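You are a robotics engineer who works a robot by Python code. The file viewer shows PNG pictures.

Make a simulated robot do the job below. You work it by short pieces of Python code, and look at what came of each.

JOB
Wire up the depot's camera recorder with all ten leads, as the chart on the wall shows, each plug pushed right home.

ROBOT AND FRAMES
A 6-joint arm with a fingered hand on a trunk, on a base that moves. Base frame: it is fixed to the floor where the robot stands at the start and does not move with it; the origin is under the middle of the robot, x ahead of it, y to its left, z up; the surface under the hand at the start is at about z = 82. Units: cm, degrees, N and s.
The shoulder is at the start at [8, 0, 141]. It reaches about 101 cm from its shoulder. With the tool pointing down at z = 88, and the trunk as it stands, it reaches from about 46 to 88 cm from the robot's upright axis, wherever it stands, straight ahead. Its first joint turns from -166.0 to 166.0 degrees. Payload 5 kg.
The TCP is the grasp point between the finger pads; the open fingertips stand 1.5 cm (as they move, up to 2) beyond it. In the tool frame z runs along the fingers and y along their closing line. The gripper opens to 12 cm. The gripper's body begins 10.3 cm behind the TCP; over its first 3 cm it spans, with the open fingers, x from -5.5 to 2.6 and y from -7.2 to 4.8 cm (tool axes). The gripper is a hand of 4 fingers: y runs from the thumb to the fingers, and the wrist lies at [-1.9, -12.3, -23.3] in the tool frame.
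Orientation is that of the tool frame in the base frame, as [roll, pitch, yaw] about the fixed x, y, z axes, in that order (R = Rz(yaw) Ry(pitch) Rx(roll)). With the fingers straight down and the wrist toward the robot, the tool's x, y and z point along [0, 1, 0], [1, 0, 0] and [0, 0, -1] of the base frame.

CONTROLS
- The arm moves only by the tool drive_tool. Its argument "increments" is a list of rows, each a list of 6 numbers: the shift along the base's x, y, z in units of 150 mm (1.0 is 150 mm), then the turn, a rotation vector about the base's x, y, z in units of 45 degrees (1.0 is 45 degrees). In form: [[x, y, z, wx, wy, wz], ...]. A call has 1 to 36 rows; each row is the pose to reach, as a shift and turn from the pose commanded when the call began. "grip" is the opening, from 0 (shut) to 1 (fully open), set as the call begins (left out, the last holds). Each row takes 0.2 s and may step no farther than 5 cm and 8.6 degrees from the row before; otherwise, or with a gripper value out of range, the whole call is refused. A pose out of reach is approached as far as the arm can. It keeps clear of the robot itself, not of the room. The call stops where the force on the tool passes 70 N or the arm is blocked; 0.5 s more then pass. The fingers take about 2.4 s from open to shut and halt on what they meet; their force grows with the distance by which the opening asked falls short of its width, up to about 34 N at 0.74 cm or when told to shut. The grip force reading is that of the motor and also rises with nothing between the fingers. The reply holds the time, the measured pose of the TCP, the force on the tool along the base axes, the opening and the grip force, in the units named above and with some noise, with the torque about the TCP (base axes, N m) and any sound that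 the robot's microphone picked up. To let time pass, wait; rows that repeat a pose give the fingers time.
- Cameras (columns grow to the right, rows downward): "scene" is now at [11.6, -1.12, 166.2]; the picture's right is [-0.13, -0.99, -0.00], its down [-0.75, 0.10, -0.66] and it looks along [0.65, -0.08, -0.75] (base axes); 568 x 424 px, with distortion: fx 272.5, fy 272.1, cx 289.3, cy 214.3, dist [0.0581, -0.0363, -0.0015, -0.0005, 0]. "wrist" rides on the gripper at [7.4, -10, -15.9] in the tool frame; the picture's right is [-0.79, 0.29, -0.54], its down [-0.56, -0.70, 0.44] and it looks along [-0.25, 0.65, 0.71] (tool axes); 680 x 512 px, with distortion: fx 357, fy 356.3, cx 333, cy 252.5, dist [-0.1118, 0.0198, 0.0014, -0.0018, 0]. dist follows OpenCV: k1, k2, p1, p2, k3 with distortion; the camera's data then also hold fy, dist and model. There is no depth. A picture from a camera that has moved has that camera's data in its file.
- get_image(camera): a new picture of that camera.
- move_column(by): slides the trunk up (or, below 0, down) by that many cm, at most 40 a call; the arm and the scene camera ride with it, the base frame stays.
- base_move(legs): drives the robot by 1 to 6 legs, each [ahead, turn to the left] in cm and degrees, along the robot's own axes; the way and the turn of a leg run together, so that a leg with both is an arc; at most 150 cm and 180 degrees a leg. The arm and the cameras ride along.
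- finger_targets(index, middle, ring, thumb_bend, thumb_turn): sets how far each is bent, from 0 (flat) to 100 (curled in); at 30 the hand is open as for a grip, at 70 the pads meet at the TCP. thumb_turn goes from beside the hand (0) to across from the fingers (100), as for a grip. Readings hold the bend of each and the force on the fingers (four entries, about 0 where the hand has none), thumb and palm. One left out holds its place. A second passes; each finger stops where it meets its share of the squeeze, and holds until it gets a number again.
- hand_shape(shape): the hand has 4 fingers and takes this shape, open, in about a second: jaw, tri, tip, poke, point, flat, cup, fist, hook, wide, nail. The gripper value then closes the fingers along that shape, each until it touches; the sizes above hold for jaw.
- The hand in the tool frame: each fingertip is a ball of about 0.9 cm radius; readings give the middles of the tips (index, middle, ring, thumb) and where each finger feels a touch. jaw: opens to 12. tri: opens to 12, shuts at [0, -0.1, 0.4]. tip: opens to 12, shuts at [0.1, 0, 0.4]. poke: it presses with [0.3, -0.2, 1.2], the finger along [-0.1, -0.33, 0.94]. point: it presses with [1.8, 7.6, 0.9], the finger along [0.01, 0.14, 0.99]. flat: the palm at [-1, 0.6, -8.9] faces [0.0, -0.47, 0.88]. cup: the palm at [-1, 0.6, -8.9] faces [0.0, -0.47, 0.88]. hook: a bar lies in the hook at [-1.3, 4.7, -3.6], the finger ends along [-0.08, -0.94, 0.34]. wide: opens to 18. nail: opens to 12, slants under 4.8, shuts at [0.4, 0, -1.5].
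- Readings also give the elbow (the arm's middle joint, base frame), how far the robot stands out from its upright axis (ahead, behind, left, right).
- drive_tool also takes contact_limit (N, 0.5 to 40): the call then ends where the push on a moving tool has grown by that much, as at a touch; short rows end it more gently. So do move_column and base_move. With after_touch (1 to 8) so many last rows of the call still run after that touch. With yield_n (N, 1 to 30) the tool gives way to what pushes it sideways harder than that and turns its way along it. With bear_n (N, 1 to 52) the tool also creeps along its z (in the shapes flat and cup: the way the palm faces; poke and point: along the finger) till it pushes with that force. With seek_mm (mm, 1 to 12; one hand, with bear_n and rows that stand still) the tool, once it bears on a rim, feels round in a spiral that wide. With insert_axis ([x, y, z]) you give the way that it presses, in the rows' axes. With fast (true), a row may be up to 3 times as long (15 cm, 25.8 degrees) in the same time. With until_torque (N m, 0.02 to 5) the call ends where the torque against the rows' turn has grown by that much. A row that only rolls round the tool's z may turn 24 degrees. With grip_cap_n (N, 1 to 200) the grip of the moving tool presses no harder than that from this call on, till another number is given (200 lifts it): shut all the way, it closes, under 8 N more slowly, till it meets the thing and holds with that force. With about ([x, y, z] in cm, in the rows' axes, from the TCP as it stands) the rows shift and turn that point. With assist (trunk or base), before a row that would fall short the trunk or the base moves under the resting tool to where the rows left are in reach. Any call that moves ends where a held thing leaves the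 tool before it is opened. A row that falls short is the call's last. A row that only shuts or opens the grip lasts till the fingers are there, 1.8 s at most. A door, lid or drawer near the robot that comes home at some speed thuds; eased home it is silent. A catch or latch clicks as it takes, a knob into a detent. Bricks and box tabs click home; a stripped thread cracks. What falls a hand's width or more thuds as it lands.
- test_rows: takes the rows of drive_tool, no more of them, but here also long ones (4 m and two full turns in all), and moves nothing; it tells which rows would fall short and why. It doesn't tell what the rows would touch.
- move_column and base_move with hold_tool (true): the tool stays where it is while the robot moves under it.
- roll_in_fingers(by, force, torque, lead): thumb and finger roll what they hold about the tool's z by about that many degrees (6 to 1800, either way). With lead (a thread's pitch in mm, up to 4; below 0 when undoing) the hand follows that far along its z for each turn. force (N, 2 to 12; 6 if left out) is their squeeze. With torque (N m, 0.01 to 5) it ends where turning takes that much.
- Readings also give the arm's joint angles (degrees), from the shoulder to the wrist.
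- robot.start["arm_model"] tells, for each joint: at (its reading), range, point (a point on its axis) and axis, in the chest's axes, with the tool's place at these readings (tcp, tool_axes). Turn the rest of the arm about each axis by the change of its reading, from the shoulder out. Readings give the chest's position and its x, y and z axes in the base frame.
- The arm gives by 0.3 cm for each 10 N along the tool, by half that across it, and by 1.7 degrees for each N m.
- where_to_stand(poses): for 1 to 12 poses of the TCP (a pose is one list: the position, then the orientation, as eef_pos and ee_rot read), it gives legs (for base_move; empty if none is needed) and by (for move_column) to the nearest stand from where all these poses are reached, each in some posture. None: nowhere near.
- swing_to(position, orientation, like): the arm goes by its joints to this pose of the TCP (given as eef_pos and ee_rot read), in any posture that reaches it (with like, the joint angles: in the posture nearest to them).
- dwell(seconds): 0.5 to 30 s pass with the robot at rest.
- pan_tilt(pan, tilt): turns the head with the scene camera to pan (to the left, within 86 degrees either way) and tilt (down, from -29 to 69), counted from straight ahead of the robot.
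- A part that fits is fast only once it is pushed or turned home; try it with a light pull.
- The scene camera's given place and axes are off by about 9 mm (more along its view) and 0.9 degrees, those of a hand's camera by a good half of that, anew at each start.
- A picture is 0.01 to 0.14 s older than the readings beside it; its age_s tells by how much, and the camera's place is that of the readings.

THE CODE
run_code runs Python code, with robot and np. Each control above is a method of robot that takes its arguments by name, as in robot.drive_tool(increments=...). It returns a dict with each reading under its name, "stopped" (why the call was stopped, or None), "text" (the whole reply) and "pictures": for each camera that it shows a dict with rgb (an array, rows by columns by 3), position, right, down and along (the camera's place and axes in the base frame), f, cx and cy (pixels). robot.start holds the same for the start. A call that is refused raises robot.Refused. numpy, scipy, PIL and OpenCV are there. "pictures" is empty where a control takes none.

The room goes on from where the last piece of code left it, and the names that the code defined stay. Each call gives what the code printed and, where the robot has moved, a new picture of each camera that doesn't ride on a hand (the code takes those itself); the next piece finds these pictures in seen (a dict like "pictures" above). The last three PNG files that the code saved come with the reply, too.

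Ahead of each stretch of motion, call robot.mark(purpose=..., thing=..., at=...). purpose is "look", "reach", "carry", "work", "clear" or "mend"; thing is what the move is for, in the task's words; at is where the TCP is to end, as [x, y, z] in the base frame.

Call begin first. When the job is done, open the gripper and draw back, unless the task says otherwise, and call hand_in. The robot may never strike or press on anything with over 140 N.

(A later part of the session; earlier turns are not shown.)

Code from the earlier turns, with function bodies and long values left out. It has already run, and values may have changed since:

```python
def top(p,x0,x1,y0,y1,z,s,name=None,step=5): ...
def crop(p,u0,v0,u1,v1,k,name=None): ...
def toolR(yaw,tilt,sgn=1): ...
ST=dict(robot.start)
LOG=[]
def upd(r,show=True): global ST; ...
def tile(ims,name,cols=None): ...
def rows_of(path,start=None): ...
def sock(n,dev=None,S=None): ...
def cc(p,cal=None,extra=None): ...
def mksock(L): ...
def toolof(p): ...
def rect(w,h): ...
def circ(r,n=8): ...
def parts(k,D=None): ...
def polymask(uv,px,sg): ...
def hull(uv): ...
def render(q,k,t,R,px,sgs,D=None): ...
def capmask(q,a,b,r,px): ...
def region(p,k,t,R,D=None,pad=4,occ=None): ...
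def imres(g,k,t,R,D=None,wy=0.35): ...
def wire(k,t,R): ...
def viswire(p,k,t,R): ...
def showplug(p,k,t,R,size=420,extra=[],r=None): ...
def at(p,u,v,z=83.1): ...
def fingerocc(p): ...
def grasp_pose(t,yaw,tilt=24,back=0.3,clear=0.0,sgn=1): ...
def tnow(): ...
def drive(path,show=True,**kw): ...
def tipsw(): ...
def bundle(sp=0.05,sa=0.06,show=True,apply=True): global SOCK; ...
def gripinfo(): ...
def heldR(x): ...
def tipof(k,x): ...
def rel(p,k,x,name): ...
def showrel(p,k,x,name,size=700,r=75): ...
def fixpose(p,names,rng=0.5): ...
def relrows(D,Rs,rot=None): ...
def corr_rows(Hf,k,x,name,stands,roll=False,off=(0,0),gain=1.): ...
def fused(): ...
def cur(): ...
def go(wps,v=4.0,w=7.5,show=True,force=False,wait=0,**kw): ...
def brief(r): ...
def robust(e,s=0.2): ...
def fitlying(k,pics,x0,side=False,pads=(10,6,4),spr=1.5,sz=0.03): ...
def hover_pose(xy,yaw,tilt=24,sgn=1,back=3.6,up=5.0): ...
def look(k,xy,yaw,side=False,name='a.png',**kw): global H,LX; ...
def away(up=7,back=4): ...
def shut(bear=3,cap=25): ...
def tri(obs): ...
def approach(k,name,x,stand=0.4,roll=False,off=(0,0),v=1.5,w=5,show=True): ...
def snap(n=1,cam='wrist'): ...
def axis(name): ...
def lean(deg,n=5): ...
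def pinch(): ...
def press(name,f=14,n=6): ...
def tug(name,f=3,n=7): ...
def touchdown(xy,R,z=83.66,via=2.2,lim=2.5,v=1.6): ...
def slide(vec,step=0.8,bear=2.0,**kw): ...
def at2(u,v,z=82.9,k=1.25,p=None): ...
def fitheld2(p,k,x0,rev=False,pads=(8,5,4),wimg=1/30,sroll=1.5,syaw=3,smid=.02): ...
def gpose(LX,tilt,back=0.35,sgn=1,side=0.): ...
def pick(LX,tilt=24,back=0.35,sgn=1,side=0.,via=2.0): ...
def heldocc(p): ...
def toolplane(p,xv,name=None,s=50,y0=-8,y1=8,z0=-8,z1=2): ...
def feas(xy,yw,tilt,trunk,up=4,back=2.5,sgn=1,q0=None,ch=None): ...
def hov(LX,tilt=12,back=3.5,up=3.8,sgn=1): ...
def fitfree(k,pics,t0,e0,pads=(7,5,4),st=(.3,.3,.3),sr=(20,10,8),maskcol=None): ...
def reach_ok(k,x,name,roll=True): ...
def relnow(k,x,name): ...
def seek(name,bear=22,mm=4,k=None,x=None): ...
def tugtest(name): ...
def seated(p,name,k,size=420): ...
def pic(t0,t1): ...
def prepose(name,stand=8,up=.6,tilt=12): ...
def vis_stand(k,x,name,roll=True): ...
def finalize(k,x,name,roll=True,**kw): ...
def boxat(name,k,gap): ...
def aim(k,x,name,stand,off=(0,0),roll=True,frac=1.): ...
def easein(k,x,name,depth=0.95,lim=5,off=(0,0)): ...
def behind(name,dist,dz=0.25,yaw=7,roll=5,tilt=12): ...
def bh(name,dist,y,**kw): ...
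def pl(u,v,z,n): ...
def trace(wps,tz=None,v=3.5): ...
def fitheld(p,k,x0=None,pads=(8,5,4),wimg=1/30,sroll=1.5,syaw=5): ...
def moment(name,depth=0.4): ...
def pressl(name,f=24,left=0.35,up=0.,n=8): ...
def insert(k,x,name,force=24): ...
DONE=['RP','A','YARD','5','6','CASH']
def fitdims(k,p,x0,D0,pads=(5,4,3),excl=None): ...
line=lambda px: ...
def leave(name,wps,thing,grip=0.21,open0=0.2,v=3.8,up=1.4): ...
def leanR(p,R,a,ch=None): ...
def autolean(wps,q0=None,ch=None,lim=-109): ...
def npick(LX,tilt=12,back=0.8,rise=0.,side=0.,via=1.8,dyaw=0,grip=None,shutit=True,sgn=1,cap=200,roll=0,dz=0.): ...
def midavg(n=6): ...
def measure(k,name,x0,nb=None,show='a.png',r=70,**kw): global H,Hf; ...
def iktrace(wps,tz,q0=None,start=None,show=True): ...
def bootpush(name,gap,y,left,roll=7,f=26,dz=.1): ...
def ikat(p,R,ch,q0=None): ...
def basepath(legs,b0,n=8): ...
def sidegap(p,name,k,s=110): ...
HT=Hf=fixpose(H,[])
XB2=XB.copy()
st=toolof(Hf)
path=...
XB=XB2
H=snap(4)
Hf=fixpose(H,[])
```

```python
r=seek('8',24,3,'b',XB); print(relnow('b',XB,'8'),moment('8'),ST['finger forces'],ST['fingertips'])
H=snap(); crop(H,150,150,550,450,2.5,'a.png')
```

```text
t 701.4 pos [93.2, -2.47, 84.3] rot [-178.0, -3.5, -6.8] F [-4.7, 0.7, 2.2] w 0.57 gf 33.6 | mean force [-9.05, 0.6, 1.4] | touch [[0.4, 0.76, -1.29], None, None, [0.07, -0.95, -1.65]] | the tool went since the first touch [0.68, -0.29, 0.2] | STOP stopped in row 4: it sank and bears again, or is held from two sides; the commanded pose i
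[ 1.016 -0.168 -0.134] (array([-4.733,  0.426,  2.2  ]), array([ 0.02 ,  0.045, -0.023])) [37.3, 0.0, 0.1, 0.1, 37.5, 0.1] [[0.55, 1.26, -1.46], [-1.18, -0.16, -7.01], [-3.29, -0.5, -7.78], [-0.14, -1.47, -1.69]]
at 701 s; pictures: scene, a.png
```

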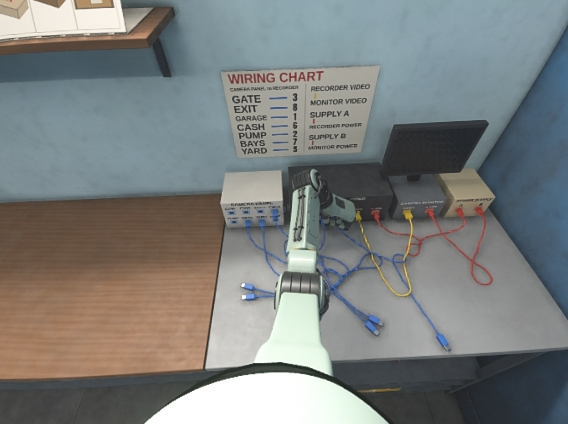

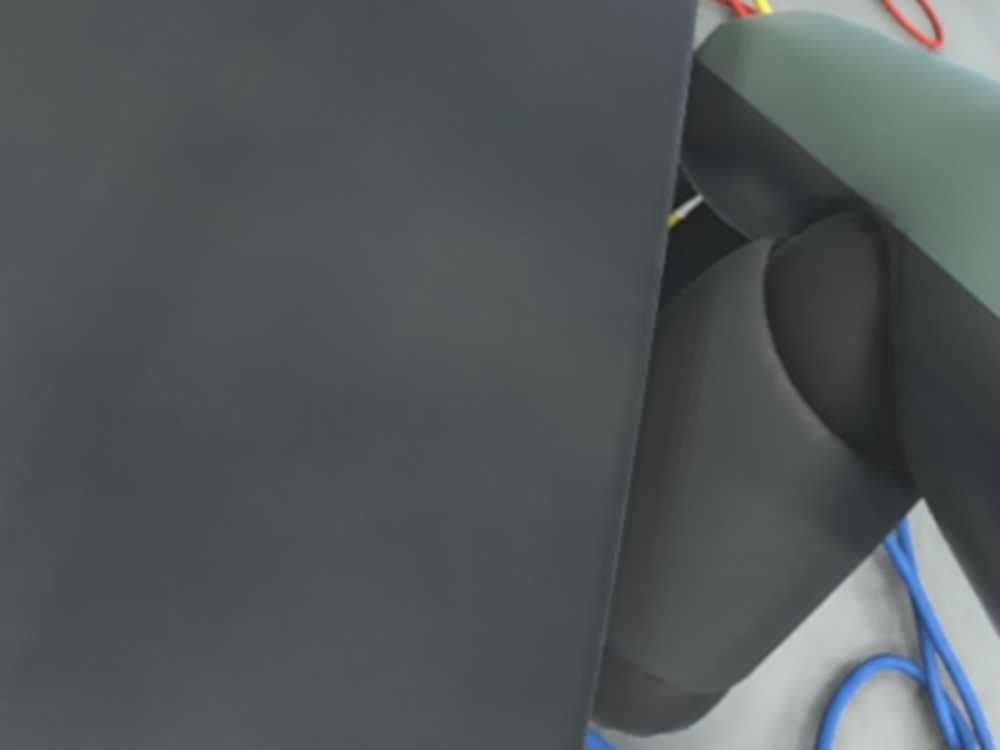

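```python
c,Rs=sock('8'); t,R=cur(); tips=np.array(ST['fingertips']); print('tips rel',[(Rs.T@(t+R@tips[i]-c)).round(2) for i in (0,3)])
rot=-Rs[:,1]*3.5
rows=[[float(v) for v in np.r_[Rs@[0,.5*f,.03*f]/15,rot*f/45]] for f in [min(1,(i+1)/6) for i in range(12)]]
r=upd(robot.drive_tool(increments=rows,bear_n=26,insert_axis=axis('8'),about=[float(v) for v in R@[.3,-.1,-1.4]]))
print(relnow('b',XB,'8'),moment('8'),ST['finger forces']); t,R=cur(); tips=np.array(ST['fingertips']); print('tips rel',[(Rs.T@(t+R@tips[i]-c)).round(2) for i in (0,3)])
```

```text
tips rel [array([-2.37, -1.76,  0.29]), array([-2.91,  1.  ,  0.57])]
t 704.2 pos [93.57, -2.34, 84.29] rot [-177.6, -6.7, -7.6] F [-26.1, -5.1, 3.0] w 0.56 gf 34.2 | mean force [-25.22, -3.98, 3.25] | touch [[0.4, 0.67, -1.24], None, None, [-0.26, -1.01, -1.68]]
[ 1.366 -0.098  0.018] (array([-25.759,  -6.608,   3.   ]), array([0.001, 0.059, 0.026])) [36.5, 0.1, 0.1, 0.0, 36.9, 0.0]
tips rel [array([-2.06, -1.72,  0.2 ]), array([-2.81,  1.09,  0.53])]
at 704 s; pictures: scene
```

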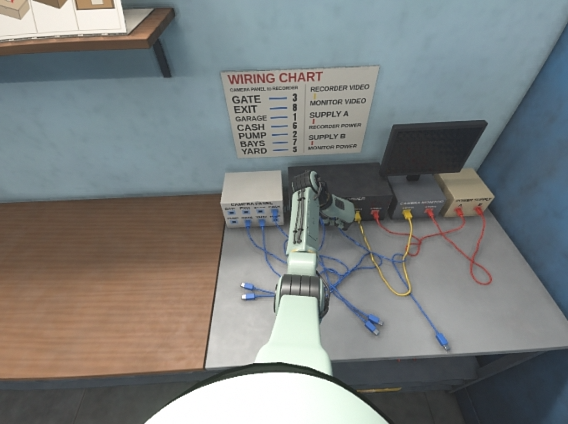

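```python
p1,R1=bh('8',5.3,0,dz=1.9,yaw=0,roll=7)
robot.mark(purpose='mend',thing='blue plug stalled in socket 8: push it home from behind',at=[float(v) for v in p1])
upd(robot.drive_tool(increments=relrows([[-.3,-.2,0],[-.55,-.4,-.05],[-.6,-.45,-.08]],Rs)))
t,R=cur()
upd(robot.drive_tool(increments=[[0]*6]*2,grip=0.14))
go([(t+Rs@[-.8,0,.5],R),(p1,R1)],v=1.3,show=False); brief(ST)
H=snap(); Hf=fixpose(H,['1','2','3','4']); tile([crop(H,0,0,680,512,1.25),seated(Hf,'8','b',640)],'a.png'); tile([sidegap(Hf,n,'b') for n in ('8','7','6')],'b.png')
```

```text
t 705.1 pos [93.61, -2.47, 84.29] rot [-177.7, -6.8, -7.2] F [-14.7, 1.2, 3.5] w 0.57 gf 33.5 | touch [[0.38, 0.7, -1.31], None, None, [-0.2, -0.89, -1.69]]
t 707.4 pos [93.24, -2.58, 84.38] rot [-177.4, -6.9, -7.0] F [-2.9, -3.3, 3.4] w 2.07 gf 0.0 | mean force [-1.06, -0.87, 2.03] | touch [None, None, None, [-0.26, -4.23, -1.31]]
t 708.8 pos [91.37, -1.68, 85.46] rot [-173.4, -12.0, -4.5] F [0.3, -0.1, 1.3] w 1.8 gf 0.1
moving? same 2
fix [] [0. 0. 0. 0. 0. 0.] cam-eef [ 0.105 -0.003 -0.01 ]
8 gap 0.55 [-0.018 -0.002 -1.592 -0.746  4.905]
at 709 s; pictures: scene, a.png, b.png
```

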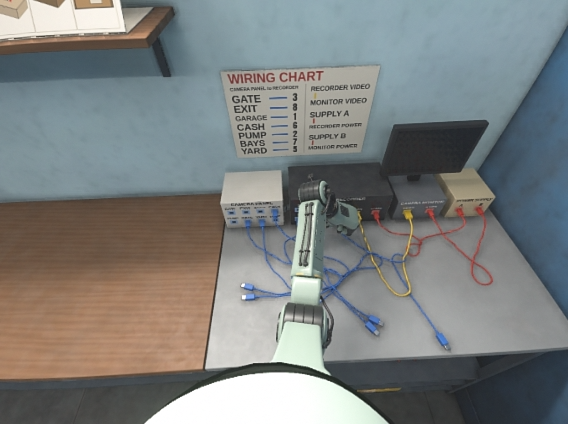

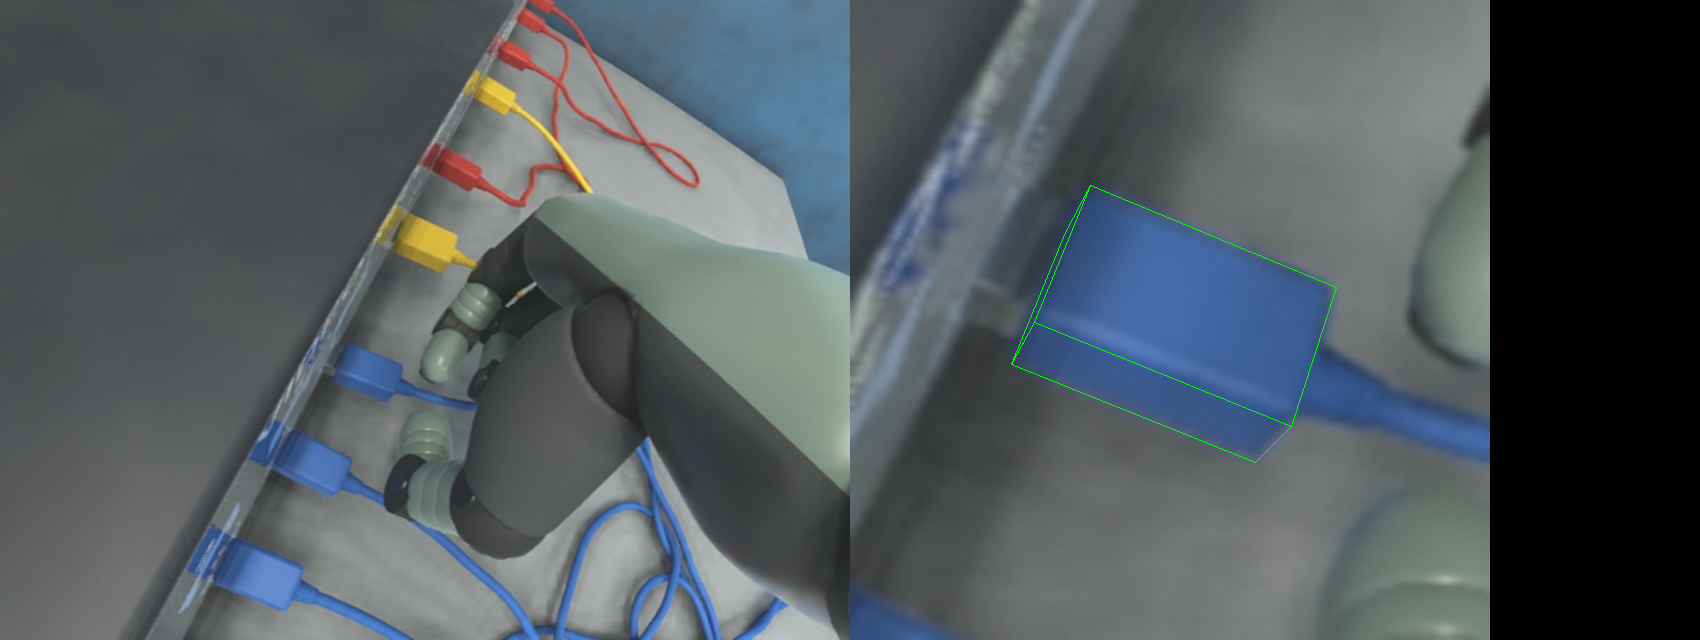

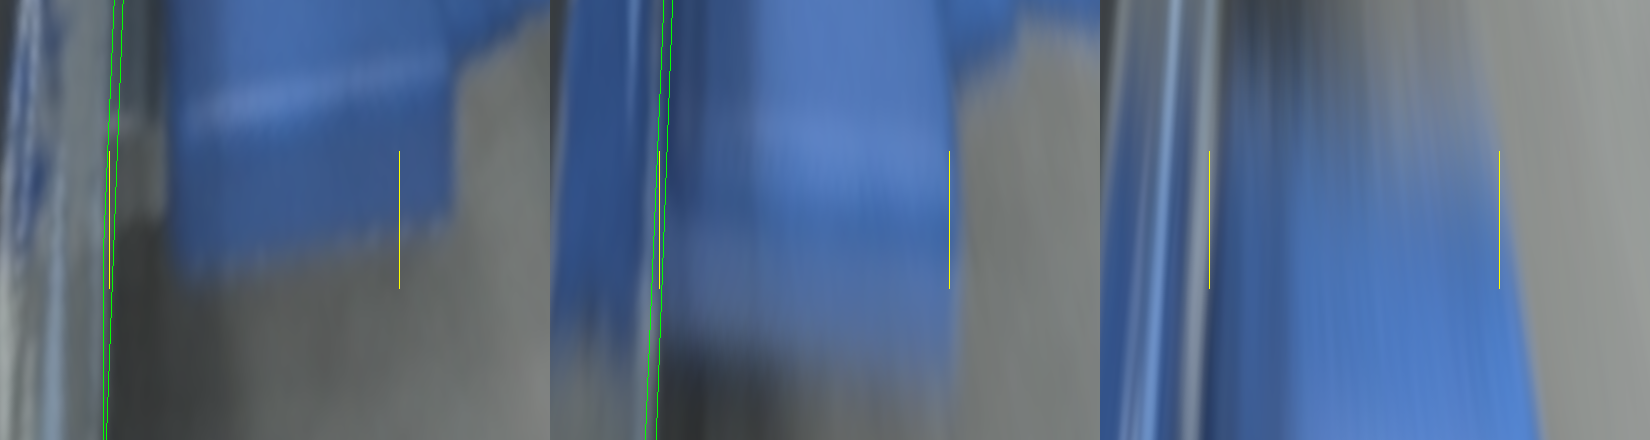

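```python
h=bootpush('8',0.55,-0.33,0.68); print(h)
H=snap(); Hf=fixpose(H,[]); tile([crop(H,0,0,680,512,1.25),seated(Hf,'8','b',640)],'a.png')
```

```text
off [-0.059 -0.03  -0.015]
t 711.3 pos [91.84, -2.15, 84.06] rot [-172.9, -11.7, -5.1] F [-2.9, -0.3, 0.8] w 0.01 gf 12.1 | touch [[0.53, 0.3, -1.27], None, None, [0.52, -0.2, -1.44]]
t 713.6 pos [92.4, -1.81, 84.08] rot [-172.9, -11.7, -5.5] F [-26.0, -1.7, 1.1] w 0.01 gf 11.9 | mean force [-24.76, -1.51, 0.94] | touch [[0.92, 0.51, -0.99], None, None, [0.28, -0.22, -1.35]] | heard snap
(array([-25.857,  -3.208,   1.1  ]), array([-0.017,  0.128,  0.016])) [0.5, 1.0, -1.54] [0.23, -0.88, -1.71]
snap
moving? same 1
fix [] [0. 0. 0. 0. 0. 0.] cam-eef [ 0.119  0.014 -0.049]
8 gap 0.70 [ 0.031 -0.02  -1.296 -0.854 -0.125]
at 714 s; pictures: scene, a.png
```

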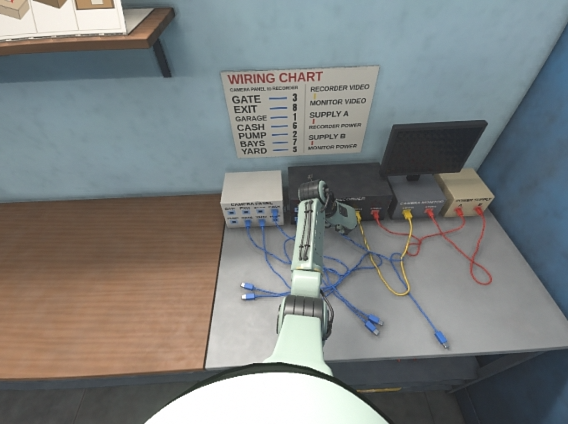

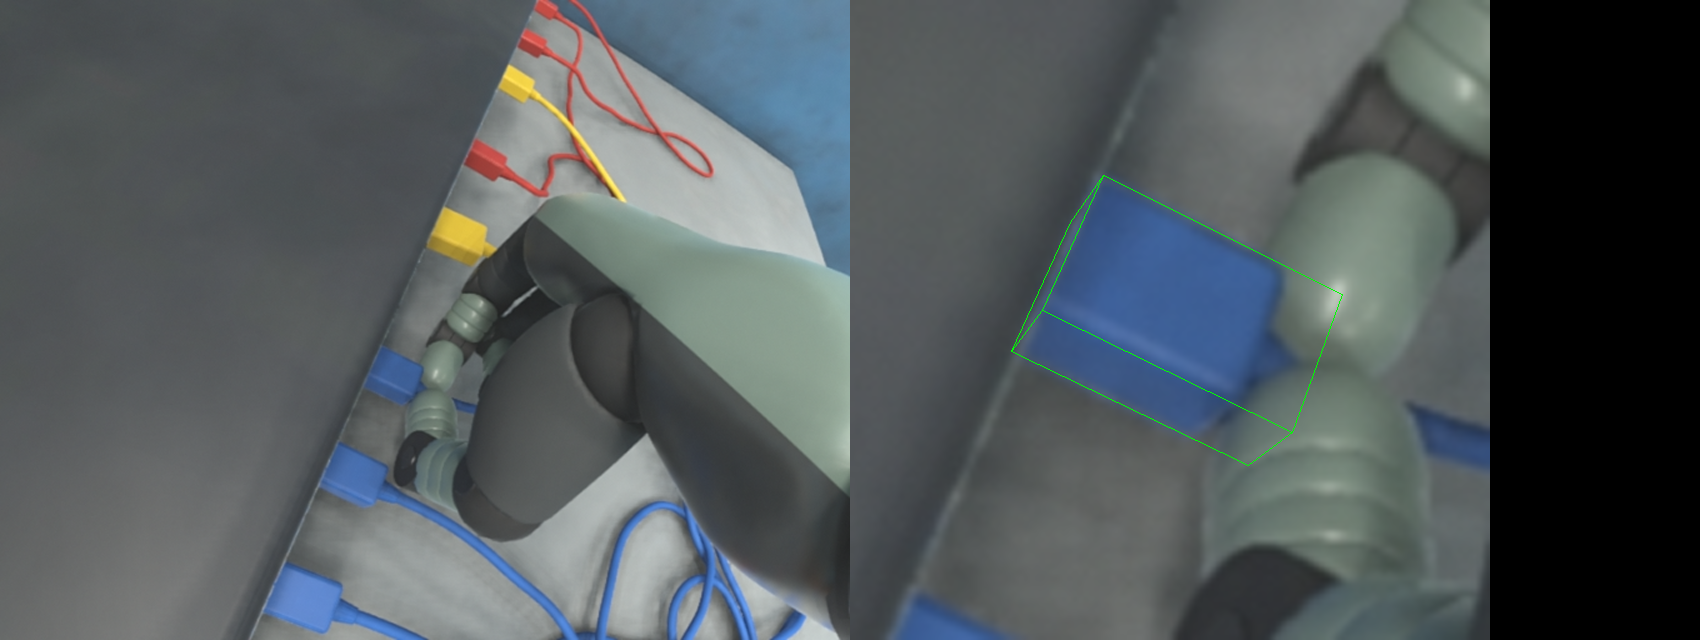

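```python
DRES=[0,0,0]
robot.mark(purpose='work',thing='light pull on the plug in socket 8',at=[float(v) for v in cur()[0]])
p0=fused(); Rs=sock('8')[1]
r=upd(robot.drive_tool(increments=relrows([[0,-.1,-.05],[0,-.2,-.1]]+[[0,-.25,-.15]]*9,Rs),bear_n=3,insert_axis=[-v for v in axis('8')]))
print((fused()-p0)@Rs, np.array(ST['wrist_force'])@Rs)
H=snap(); Hf=fixpose(H,[]); tile([crop(H,0,0,680,512,1.25),seated(Hf,'8','b',640)],'a.png')
S=snap(12,'scene'); top(cc(S),46,98,-40,40,82.4,18,'b.png')
```

```text
t 716.0 pos [92.09, -1.78, 84.04] rot [-172.9, -11.8, -4.9] F [3.2, -1.3, 2.5] w 0.01 gf 11.8 | mean force [4.71, -1.58, 0.96] | touch [[0.73, 0.32, -1.27], None, None, [0.55, -0.24, -1.42]]
[-0.316  0.005 -0.106] [ 3.27  -1.112  2.5  ]
fix [] [0. 0. 0. 0. 0. 0.] cam-eef [ 0.108 -0.001 -0.182]
8 gap 0.16 [ 0.049 -0.035 -1.398 -2.041 -1.228]
at 716 s; pictures: scene, a.png, b.png
```

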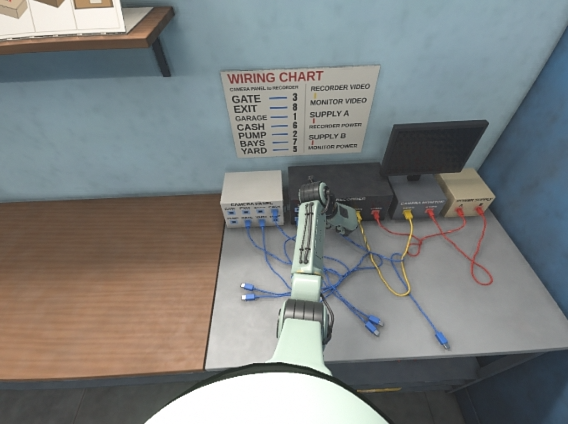

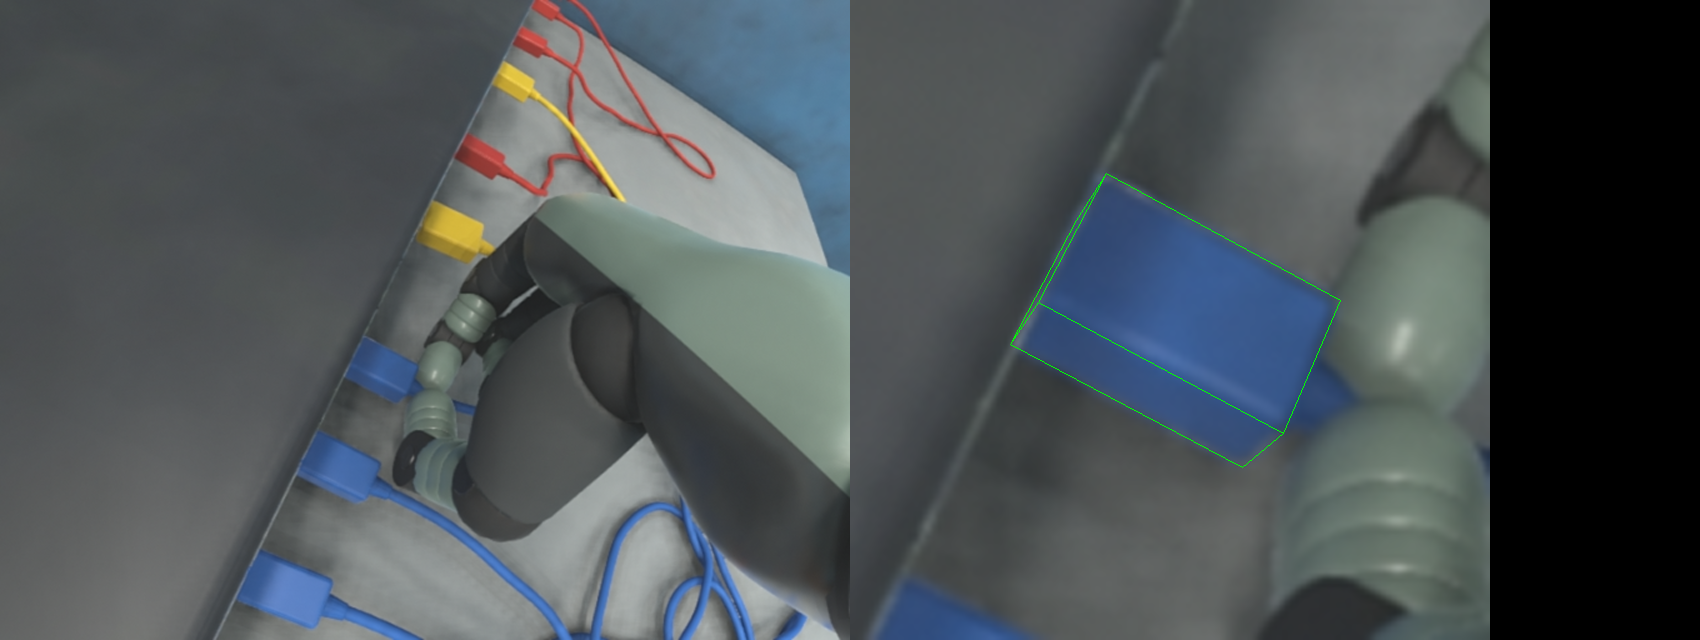

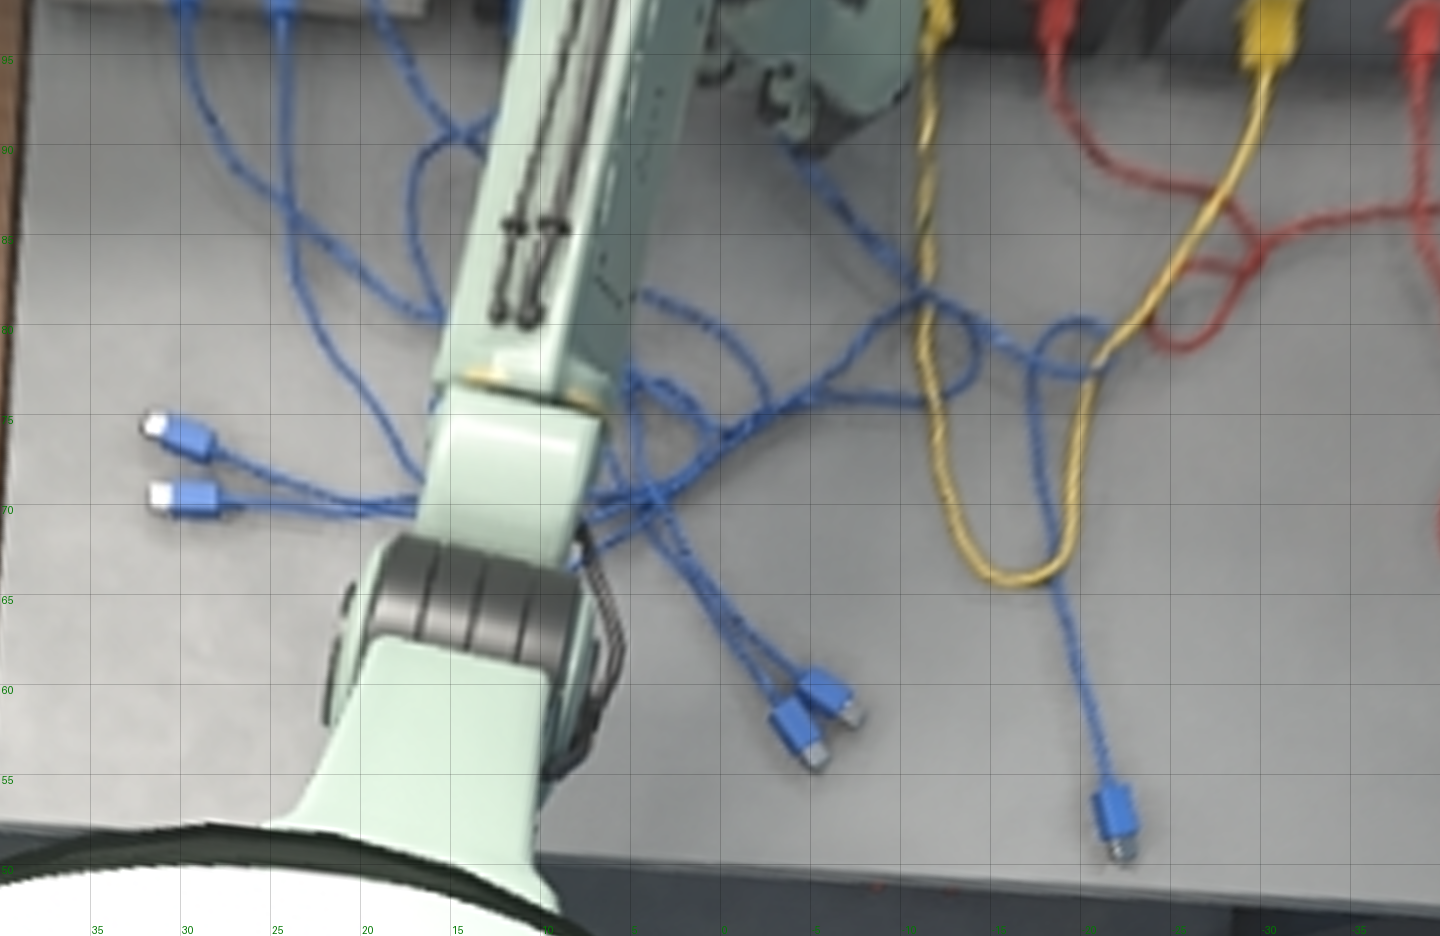

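```python
DONE.append('8')
L0=[70.2,29.2,90]; hp,hR=hov(L0,12,back=10,up=5)
wps=[([84,2,89.5],toolR(20,12)),([73,11,88.5],toolR(70,12)),(hp,hR)]
iktrace(wps+[gpose(np.array(L0),12,.8)],135.9)
leave('8',wps,'blue lead GATE-3, first plug',grip=0.19,open0=0.1)
H=snap(4); Hf=fixpose(H,[]); crop(H,0,0,680,512,1.5,'a.png'); top(cc(Hf),62,82,12,36,82.5,36,'b.png',step=2)
```

```text
135.9 [84.   2.  89.5] [ 14.  15. 107. -24. -90.  54.] 0.00 elbow [43. 18. 97.]
135.9 [73.  11.  88.5] [ 24.  -3. 127.  12. -87.   4.] 0.00 elbow [31. 21. 95.]
135.9 [70.2 18.8 86.6] [ 19.  -8. 128.  20. -87.  -9.] 0.00 elbow [28. 22. 95.]
135.9 [70.2 28.4 81.6] [  0. -12. 123.  10. -74.   5.] 0.00 elbow [25. 21. 95.]
t 718.0 pos [92.12, -1.79, 84.08] rot [-172.9, -11.7, -4.9] F [0.6, -0.7, -0.9] w 1.29 gf 0.0 | mean force [0.5, -0.65, 0.29]
check: n 15 err 0.00 elbow zmin 96.4 jump 10 qmin [ 14.  -7.  78. -28. -92.  -9.] qmax [ 24.  29. 128.  20. -86.  80.] end [ 19.  -7. 128.  20. -87.  -9.]
t 721.5 pos [70.12, 18.91, 86.46] rot [180.0, -12.0, 90.1] F [-0.4, -0.3, -0.2] w 2.24 gf 0.0
fix [] [0. 0. 0. 0. 0. 0.] cam-eef [-0.048  0.022 -0.162]
at 721 s; pictures: scene, a.png, b.png
```

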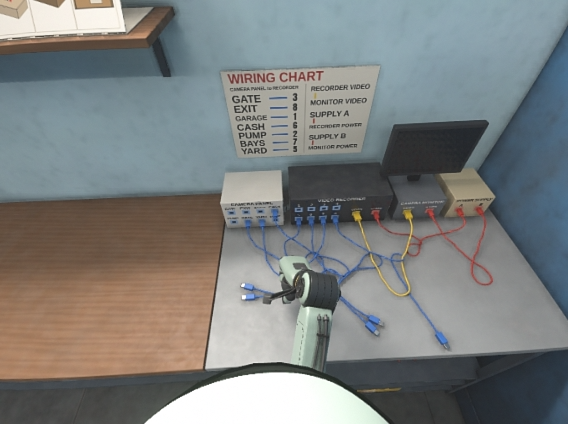

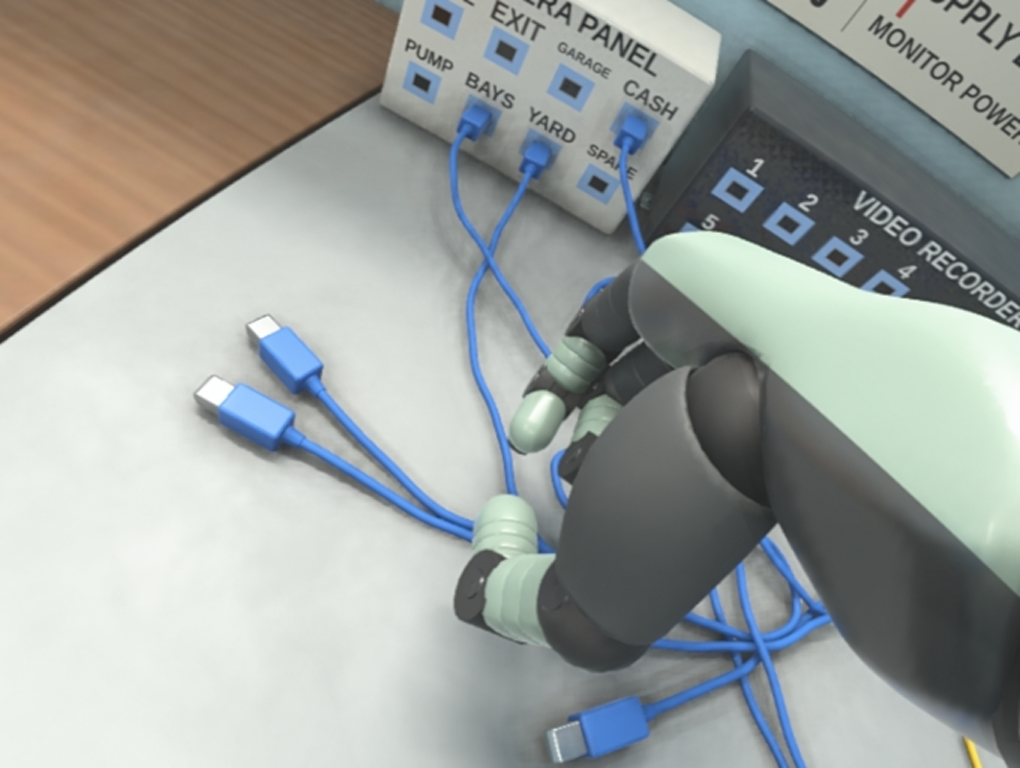

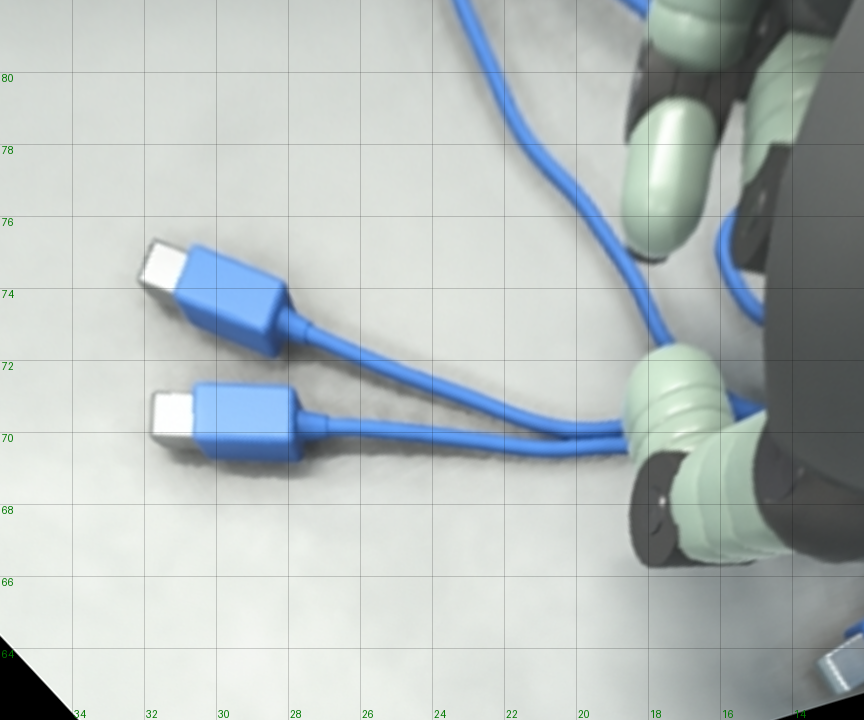

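```python
Lf,pf,c1=fitlying('b',[Hf],[73.5,29.4,68],pads=(5,4,3)); Ln,pn,c2=fitlying('b',[Hf],[70.2,29.1,90],pads=(5,4,3)); print(Lf,c1,Ln,c2)
tile([showplug(Hf,'b',*pf,500),showplug(Hf,'b',*pn,500),top(cc(HT),67,74,10,18,82.5,70,None,step=50)],'a.png')
print(sorted({(round(l['width'],1),tuple(l['fingertips'][0]),tuple(l['fingertips'][3])) for l in LOG if l.get('shape')=='nail' and l['width']>3.5})[:30])
print([(l['shape'],l['width'],l['fingertips']) for l in LOG[:12] if 'fingertips' in l])
```

```text
[73.462 29.385 68.068 -0.005 -0.218 -0.95 ] 2.9437117162220248 [70.168 29.028 88.591 -0.009  0.314 -0.372] 3.1706369310829774
[(10.9, (-0.03, 6.81, 0.3), (0.06, -6.87, 0.23))]
[('jaw', 12.0, [[0.84, 6.88, 0.45], [-1.45, 6.9, 0.49], [-3.66, 6.93, 0.03], [0.04, -6.87, 0.24]]), ('jaw', 12.0, [[0.84, 6.88, 0.45], [-1.45, 6.9, 0.49], [-3.66, 6.93, 0.03], [0.04, -6.87, 0.24]]), ('tip', 11.29, [[-0.06, 6.79, 0.27], [-1.04, -0.4, -5.26], [-3.32, -0.9, -5.83], [0.01, -7.01, 0.23]]), ('tip', 3.54, [[0.06, 2.62, 0.51], [-1.03, -0.46, -5.66], [-3.28, -0.79, -6.49], [0.01, -2.74, 0.43]]), ('tip', 3.54, [[0.06, 2.62, 0.51], [-1.03, -0.46, -5.66], [-3.28, -0.79, -6.49], [0.01, -2.74, 0.43]]), ('tip', 2.5, [[0.12, 2.21, 0.54], [-1.08, -0.44, -5.48], [-3.28, -0.79, -6.49], [-0.05, -2.26, 0.31]]), ('tip', 2.56, [[0.12, 2.21, 0.54], [-1.08, -0.44, -5.48], [-3.28, -0.79, -6.49], [-0.05, -2.26, 0.31]]), ('tip', 0.83, [[0.29, 1.2, 0.48], [-1.05, -0.3, -6.93], [-3.3, -0.52, -7.69], [0.09, -1.55, 0.29]]), ('tip', 0.88, [[0.29, 1.2, 0.48], [-1.1, -0.24, -6.94], [-3.27, -0.57, -7.83], [0.02, -1.39, 0.25]]), ('tip', 0.85, [[0.36, 1.16, 0.48], [-1.1, -0.24, -6.94], [-3.37, -0.44, -7.77], [0.3, -1.42, 0.24]]), ('tip', 0.86, [[0.22, 1.18, 0.55], [-1.1, -0.24, -6.94], [-3.23, -0.5, -7.76], [0.04, -1.53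, 0.31]]), ('tip', 0.78, [[0.22, 1.18, 0.55], [-1.1, -0.35, -6.88], [-3.23, -0.5, -7.76], [0.01, -1.44, 0.27]])]
at 721 s; pictures: a.png
```

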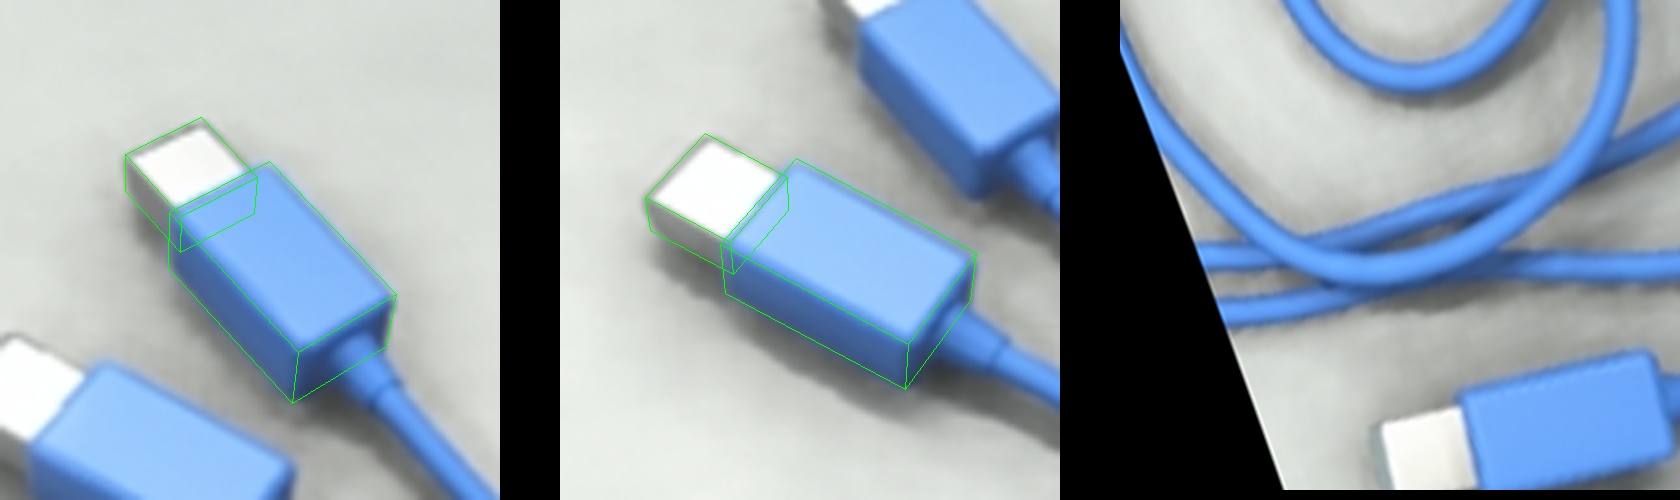

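```python
Rr=toolR(80,12); th=np.array([0.03,-5.25,.3]); P0=np.array([72.15,30.5,83.08])
robot.mark(purpose='work',thing='nudge the second plug of the blue lead aside to make room for the grip',at=[float(v) for v in P0+[-3.4,-1.6,0]-Rr@th])
go([(P0+[0,-3,3.2]-Rr@th,Rr),(P0+[0,0,2]-Rr@th,Rr)],v=2.2,grip=0.72)
print(ST['fingertips'],ST['bend']); H=snap(); crop(H,0,0,680,512,1.5,'a.png')
```

```text
check: n 8 err 0.00 elbow zmin 999.0 jump 5 qmin [ -5.  -7. 120.  -0. -86.  -7.] qmax [ 17.  -1. 127.  19. -80.  20.] end [ -5.  -1. 120.  -0. -80.  20.]
t 723.4 pos [77.25, 29.41, 85.31] rot [179.9, -12.0, 80.2] F [-0.5, 0.2, 0.1] w 8.48 gf 0.1
[[0.03, 5.18, 0.53], [-1.18, -0.41, -5.58], [-3.38, -0.88, -6.59], [0.03, -5.36, 0.38]] [41.0, 93.0, 95.0, 42.0, 99.0]
at 723 s; pictures: scene, a.png
```

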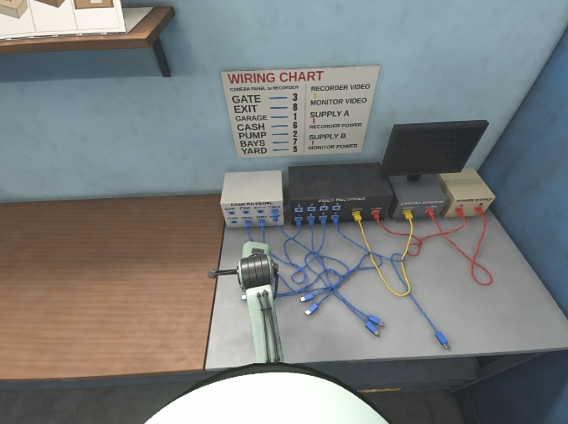

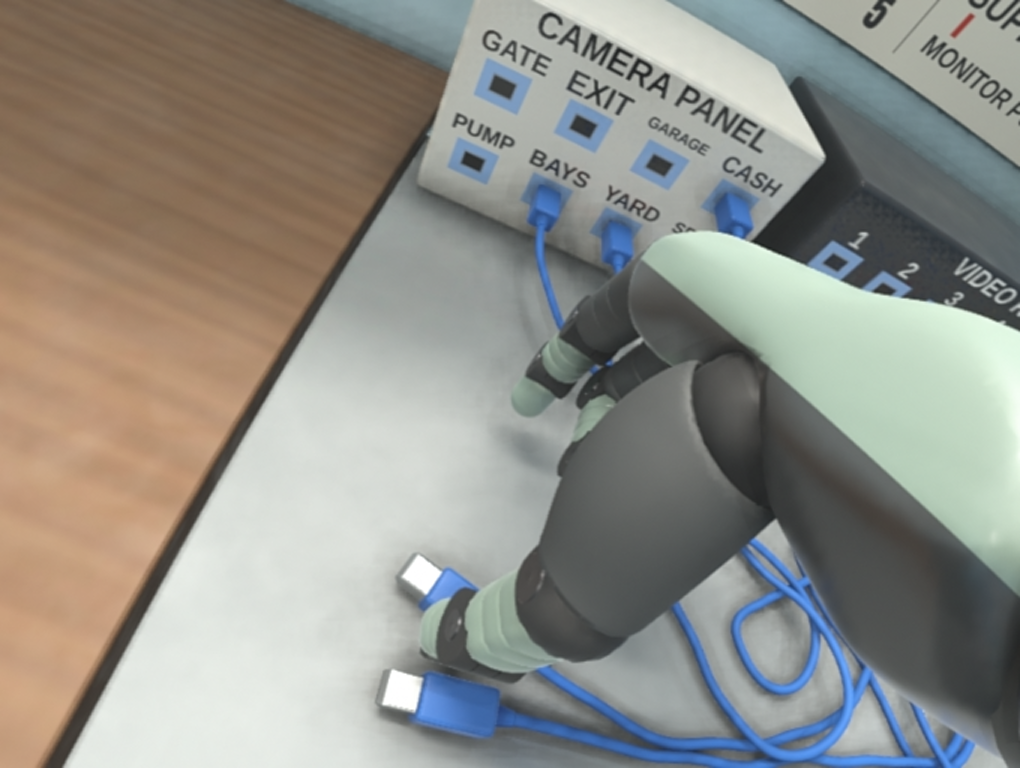

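```python
th=np.array([0.03,-5.33,.36]); P0=np.array([72.12,30.5,83.28])
go([(P0+[0,0,.3]-Rr@th,Rr),(P0+[-.5,-.25,0]-Rr@th,Rr),(P0+[-1.8,-1.2,0]-Rr@th,Rr),(P0+[-3.5,-1.9,0]-Rr@th,Rr)],v=.9,contact_limit=3.5,show=False); brief(ST)
H=snap(); crop(H,0,0,680,512,1.5,'a.png')
```

```text
t 726.1 pos [73.77, 27.63, 83.71] rot [179.9, -12.1, 80.3] F [0.6, 0.1, 0.8] w 8.48 gf 0.0
moving? same 2
at 726 s; pictures: scene, a.png
```

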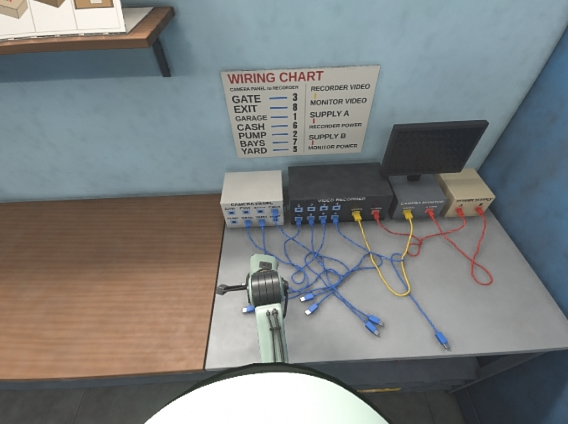

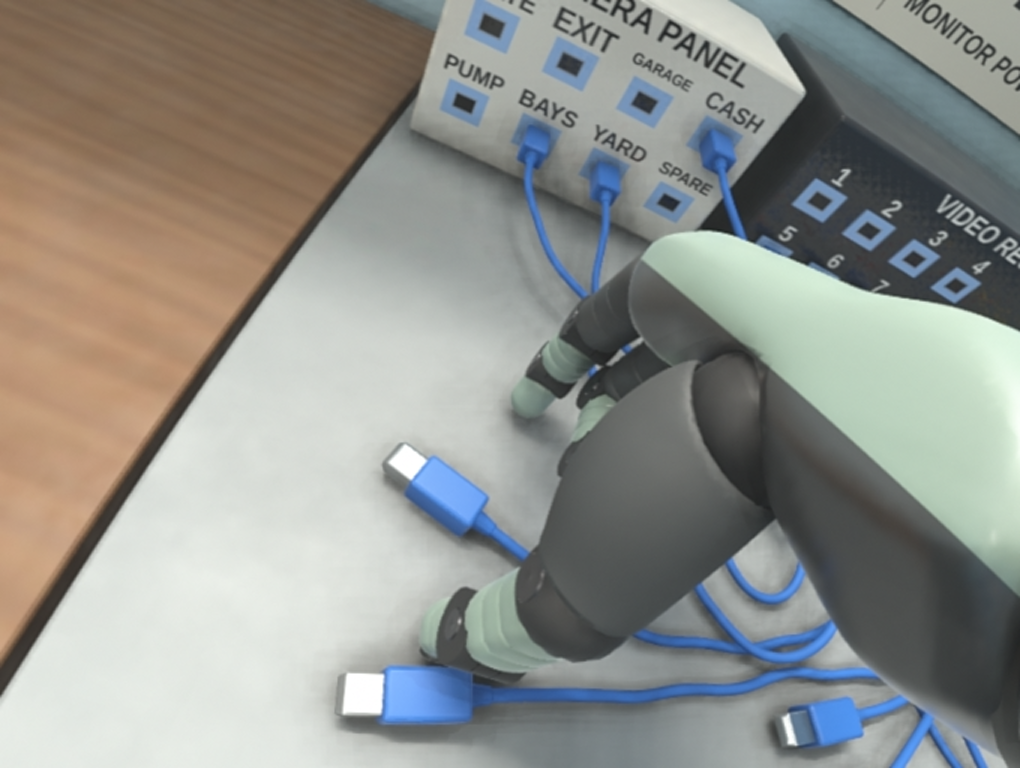

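```python
Hf=fixpose(H,[]); LX,_,c1=fitlying('b',[Hf],Lf[:3],pads=(6,4,3)); Ln,_,c2=fitlying('b',[Hf],[66.9,28.8,108]); print(LX,c1,Ln,c2)
gp,gR=gpose(LX[:3],12,.65)
robot.mark(purpose='reach',thing='blue lead GATE-3, first plug',at=[float(v) for v in gp])
t,R=cur(); go([(gp+[0,0,2.3],gR)],v=.5,w=2.5,grip=0.2,show=False); brief(ST)
ok=npick(LX,12,back=0.65,via=1.2)
H=snap(); H['mid']=midavg(); XB,_,cst=fitheld(H,'b',[1.0,-.1,-.95,-12,2,0]); print(XB,cst); crop(H,0,0,680,512,1.5,'a.png')
```

```text
fix [] [0. 0. 0. 0. 0. 0.] cam-eef [ 0.005  0.031 -0.021]
[73.358 29.5   67.37  -0.006  0.426 -1.762] 2.7821135293933894 [ 66.526  28.898 100.563  -0.019   2.631   0.79 ] 3.241277334340978
t 728.0 pos [72.99, 28.98, 83.92] rot [-179.7, -11.7, 67.1] F [-0.4, 0.1, -0.1] w 2.48 gf 0.1
t 730.5 pos [73.25, 28.9, 81.51] rot [179.8, -11.8, 67.2] F [0.7, 0.9, 1.6] w 2.48 gf 0.1 | touch [None, None, None, [-0.18, -1.39, -0.76]] | STOP stopped in row 8: the force on the tool changed by as much as was asked; the commanded pos
off [ 0.226 -0.013  0.074]
t 732.8 pos [73.28, 28.94, 81.48] rot [179.7, -11.9, 67.2] F [-0.4, 1.0, 2.8] w 0.91 gf 34.0 | mean force [-0.07, 0.92, 3.56] | touch [[0.02, 0.69, -0.88], None, None, [-0.12, -0.85, -1.19]]
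[0.6, 1.33, -1.34] [0.19, -1.59, -1.67]
plug centre expected in tool [ 0.843 -0.104 -1.106]
moving? same 2
[  0.962  -0.154  -1.138 -14.896   4.54   -0.072   2.652   1.526   1.234   1.201   1.153   0.793] 2.578196720634098
at 733 s; pictures: scene, a.png
```

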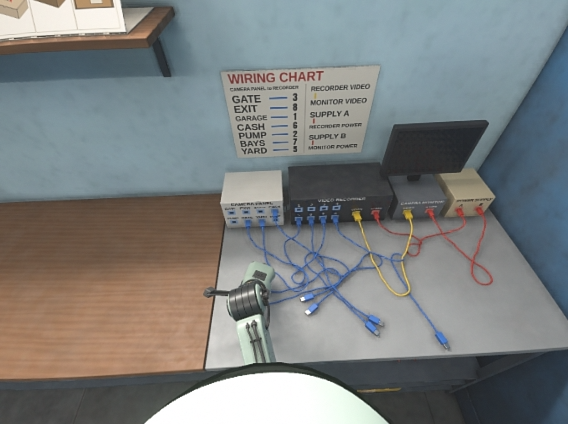

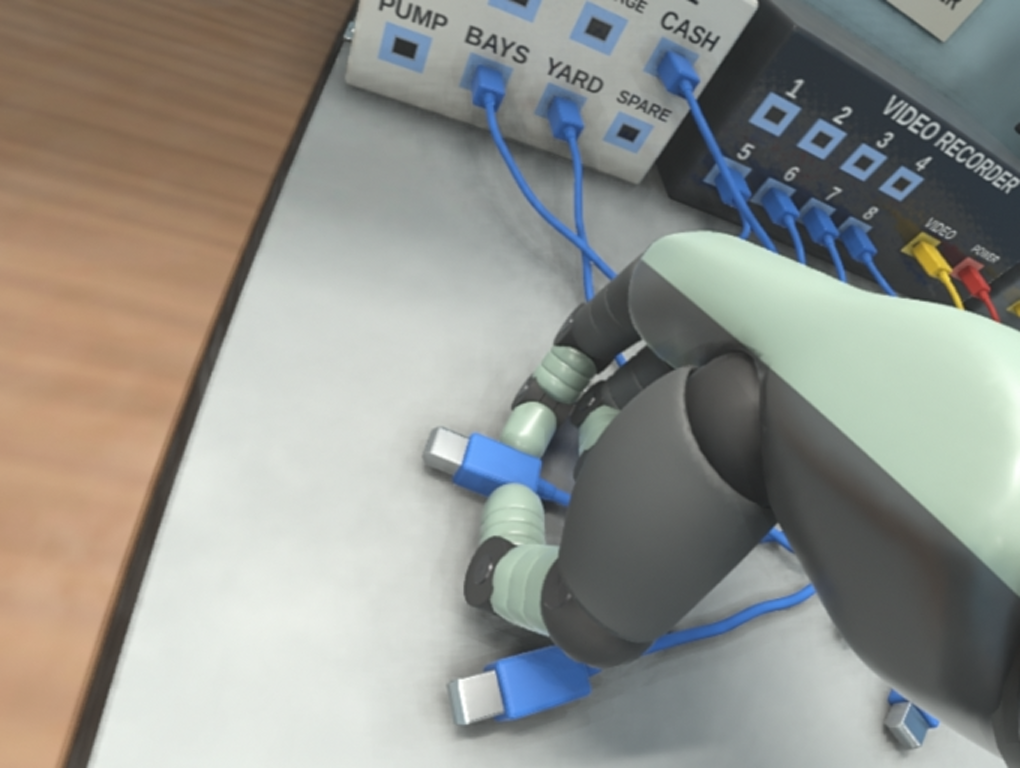

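```python
t,R=cur(); pp,pR=prepose('3',7.5,tilt=14)
wps=[(t+[0,.8,1.6],R),([72,34,86],toolR(70,12)),([67,33,91.5],toolR(70,16)),([64,26,96],toolR(50,20))]
wps2=[([65,13,98],toolR(25,22)),([73,3,97],toolR(5,20)),(pp+[-3,0,2],pR),(pp,pR)]
iktrace(wps+wps2,135.9)
robot.mark(purpose='carry',thing='blue lead GATE-3, first plug, out of the tangle to socket 3',at=[float(v) for v in pp])
go(wps,v=2.6)
H=snap(); S=snap(6,'scene'); crop(H,0,0,680,512,1.5,'a.png'); top(cc(S),50,98,-22,40,82.4,20,'b.png')
```

```text
135.9 [73.2 29.7 83.1] [-12.  -8. 123. -13. -77.  38.] 0.00 elbow [27. 21. 95.]
135.9 [72. 34. 86.] [-19.  -7. 126. -15. -84.  41.] 0.00 elbow [29. 21. 95.]
135.9 [67.  33.  91.5] [-18. -12. 140. -12. -90.  40.] 0.00 elbow [25. 20. 95.]
135.9 [64. 26. 96.] [-14. -16. 147. -20. -98.  52.] 3.43 elbow [22. 20. 96.]
135.9 [65. 13. 98.] [   5.  -11.  147.  -22. -102.   55.] 3.36 elbow [26. 22. 95.]
135.9 [73.  3. 97.] [  13.    5.  132.  -31. -105.   63.] 0.00 elbow [37. 20. 96.]
135.9 [85.8  2.6 91.5] [   8.   22.   99.  -37. -101.   77.] 0.00 elbow [ 48.  19. 100.]
135.9 [88.8  2.6 89.5] [  7.  25.  91. -36. -97.  81.] 0.00 elbow [ 50.  19. 101.]
check: n 11 err 3.42 elbow zmin 999.0 jump 5 qmin [-20. -16. 122. -20. -98.  38.] qmax [-12.  -7. 147. -13. -76.  52.] end [-14. -16. 147. -20. -98.  52.]
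Traceback (most recent call last):
  File "code236", line 6, in <module>
    go(wps,v=2.6)
    ~~^^^^^^^^^^^
  File "code21", line 6, in go
    if not force: assert e<0.3 and ez>91 and j<45,('path bad',e,ez,j)
                         ^^^^^^^^^^^^^^^^^^^^^^^^
AssertionError: ('path bad', np.float64(3.421212529188211), 999, np.float64(4.864469169660701))
at 733 s; pictures: none, as the robot has not moved
```

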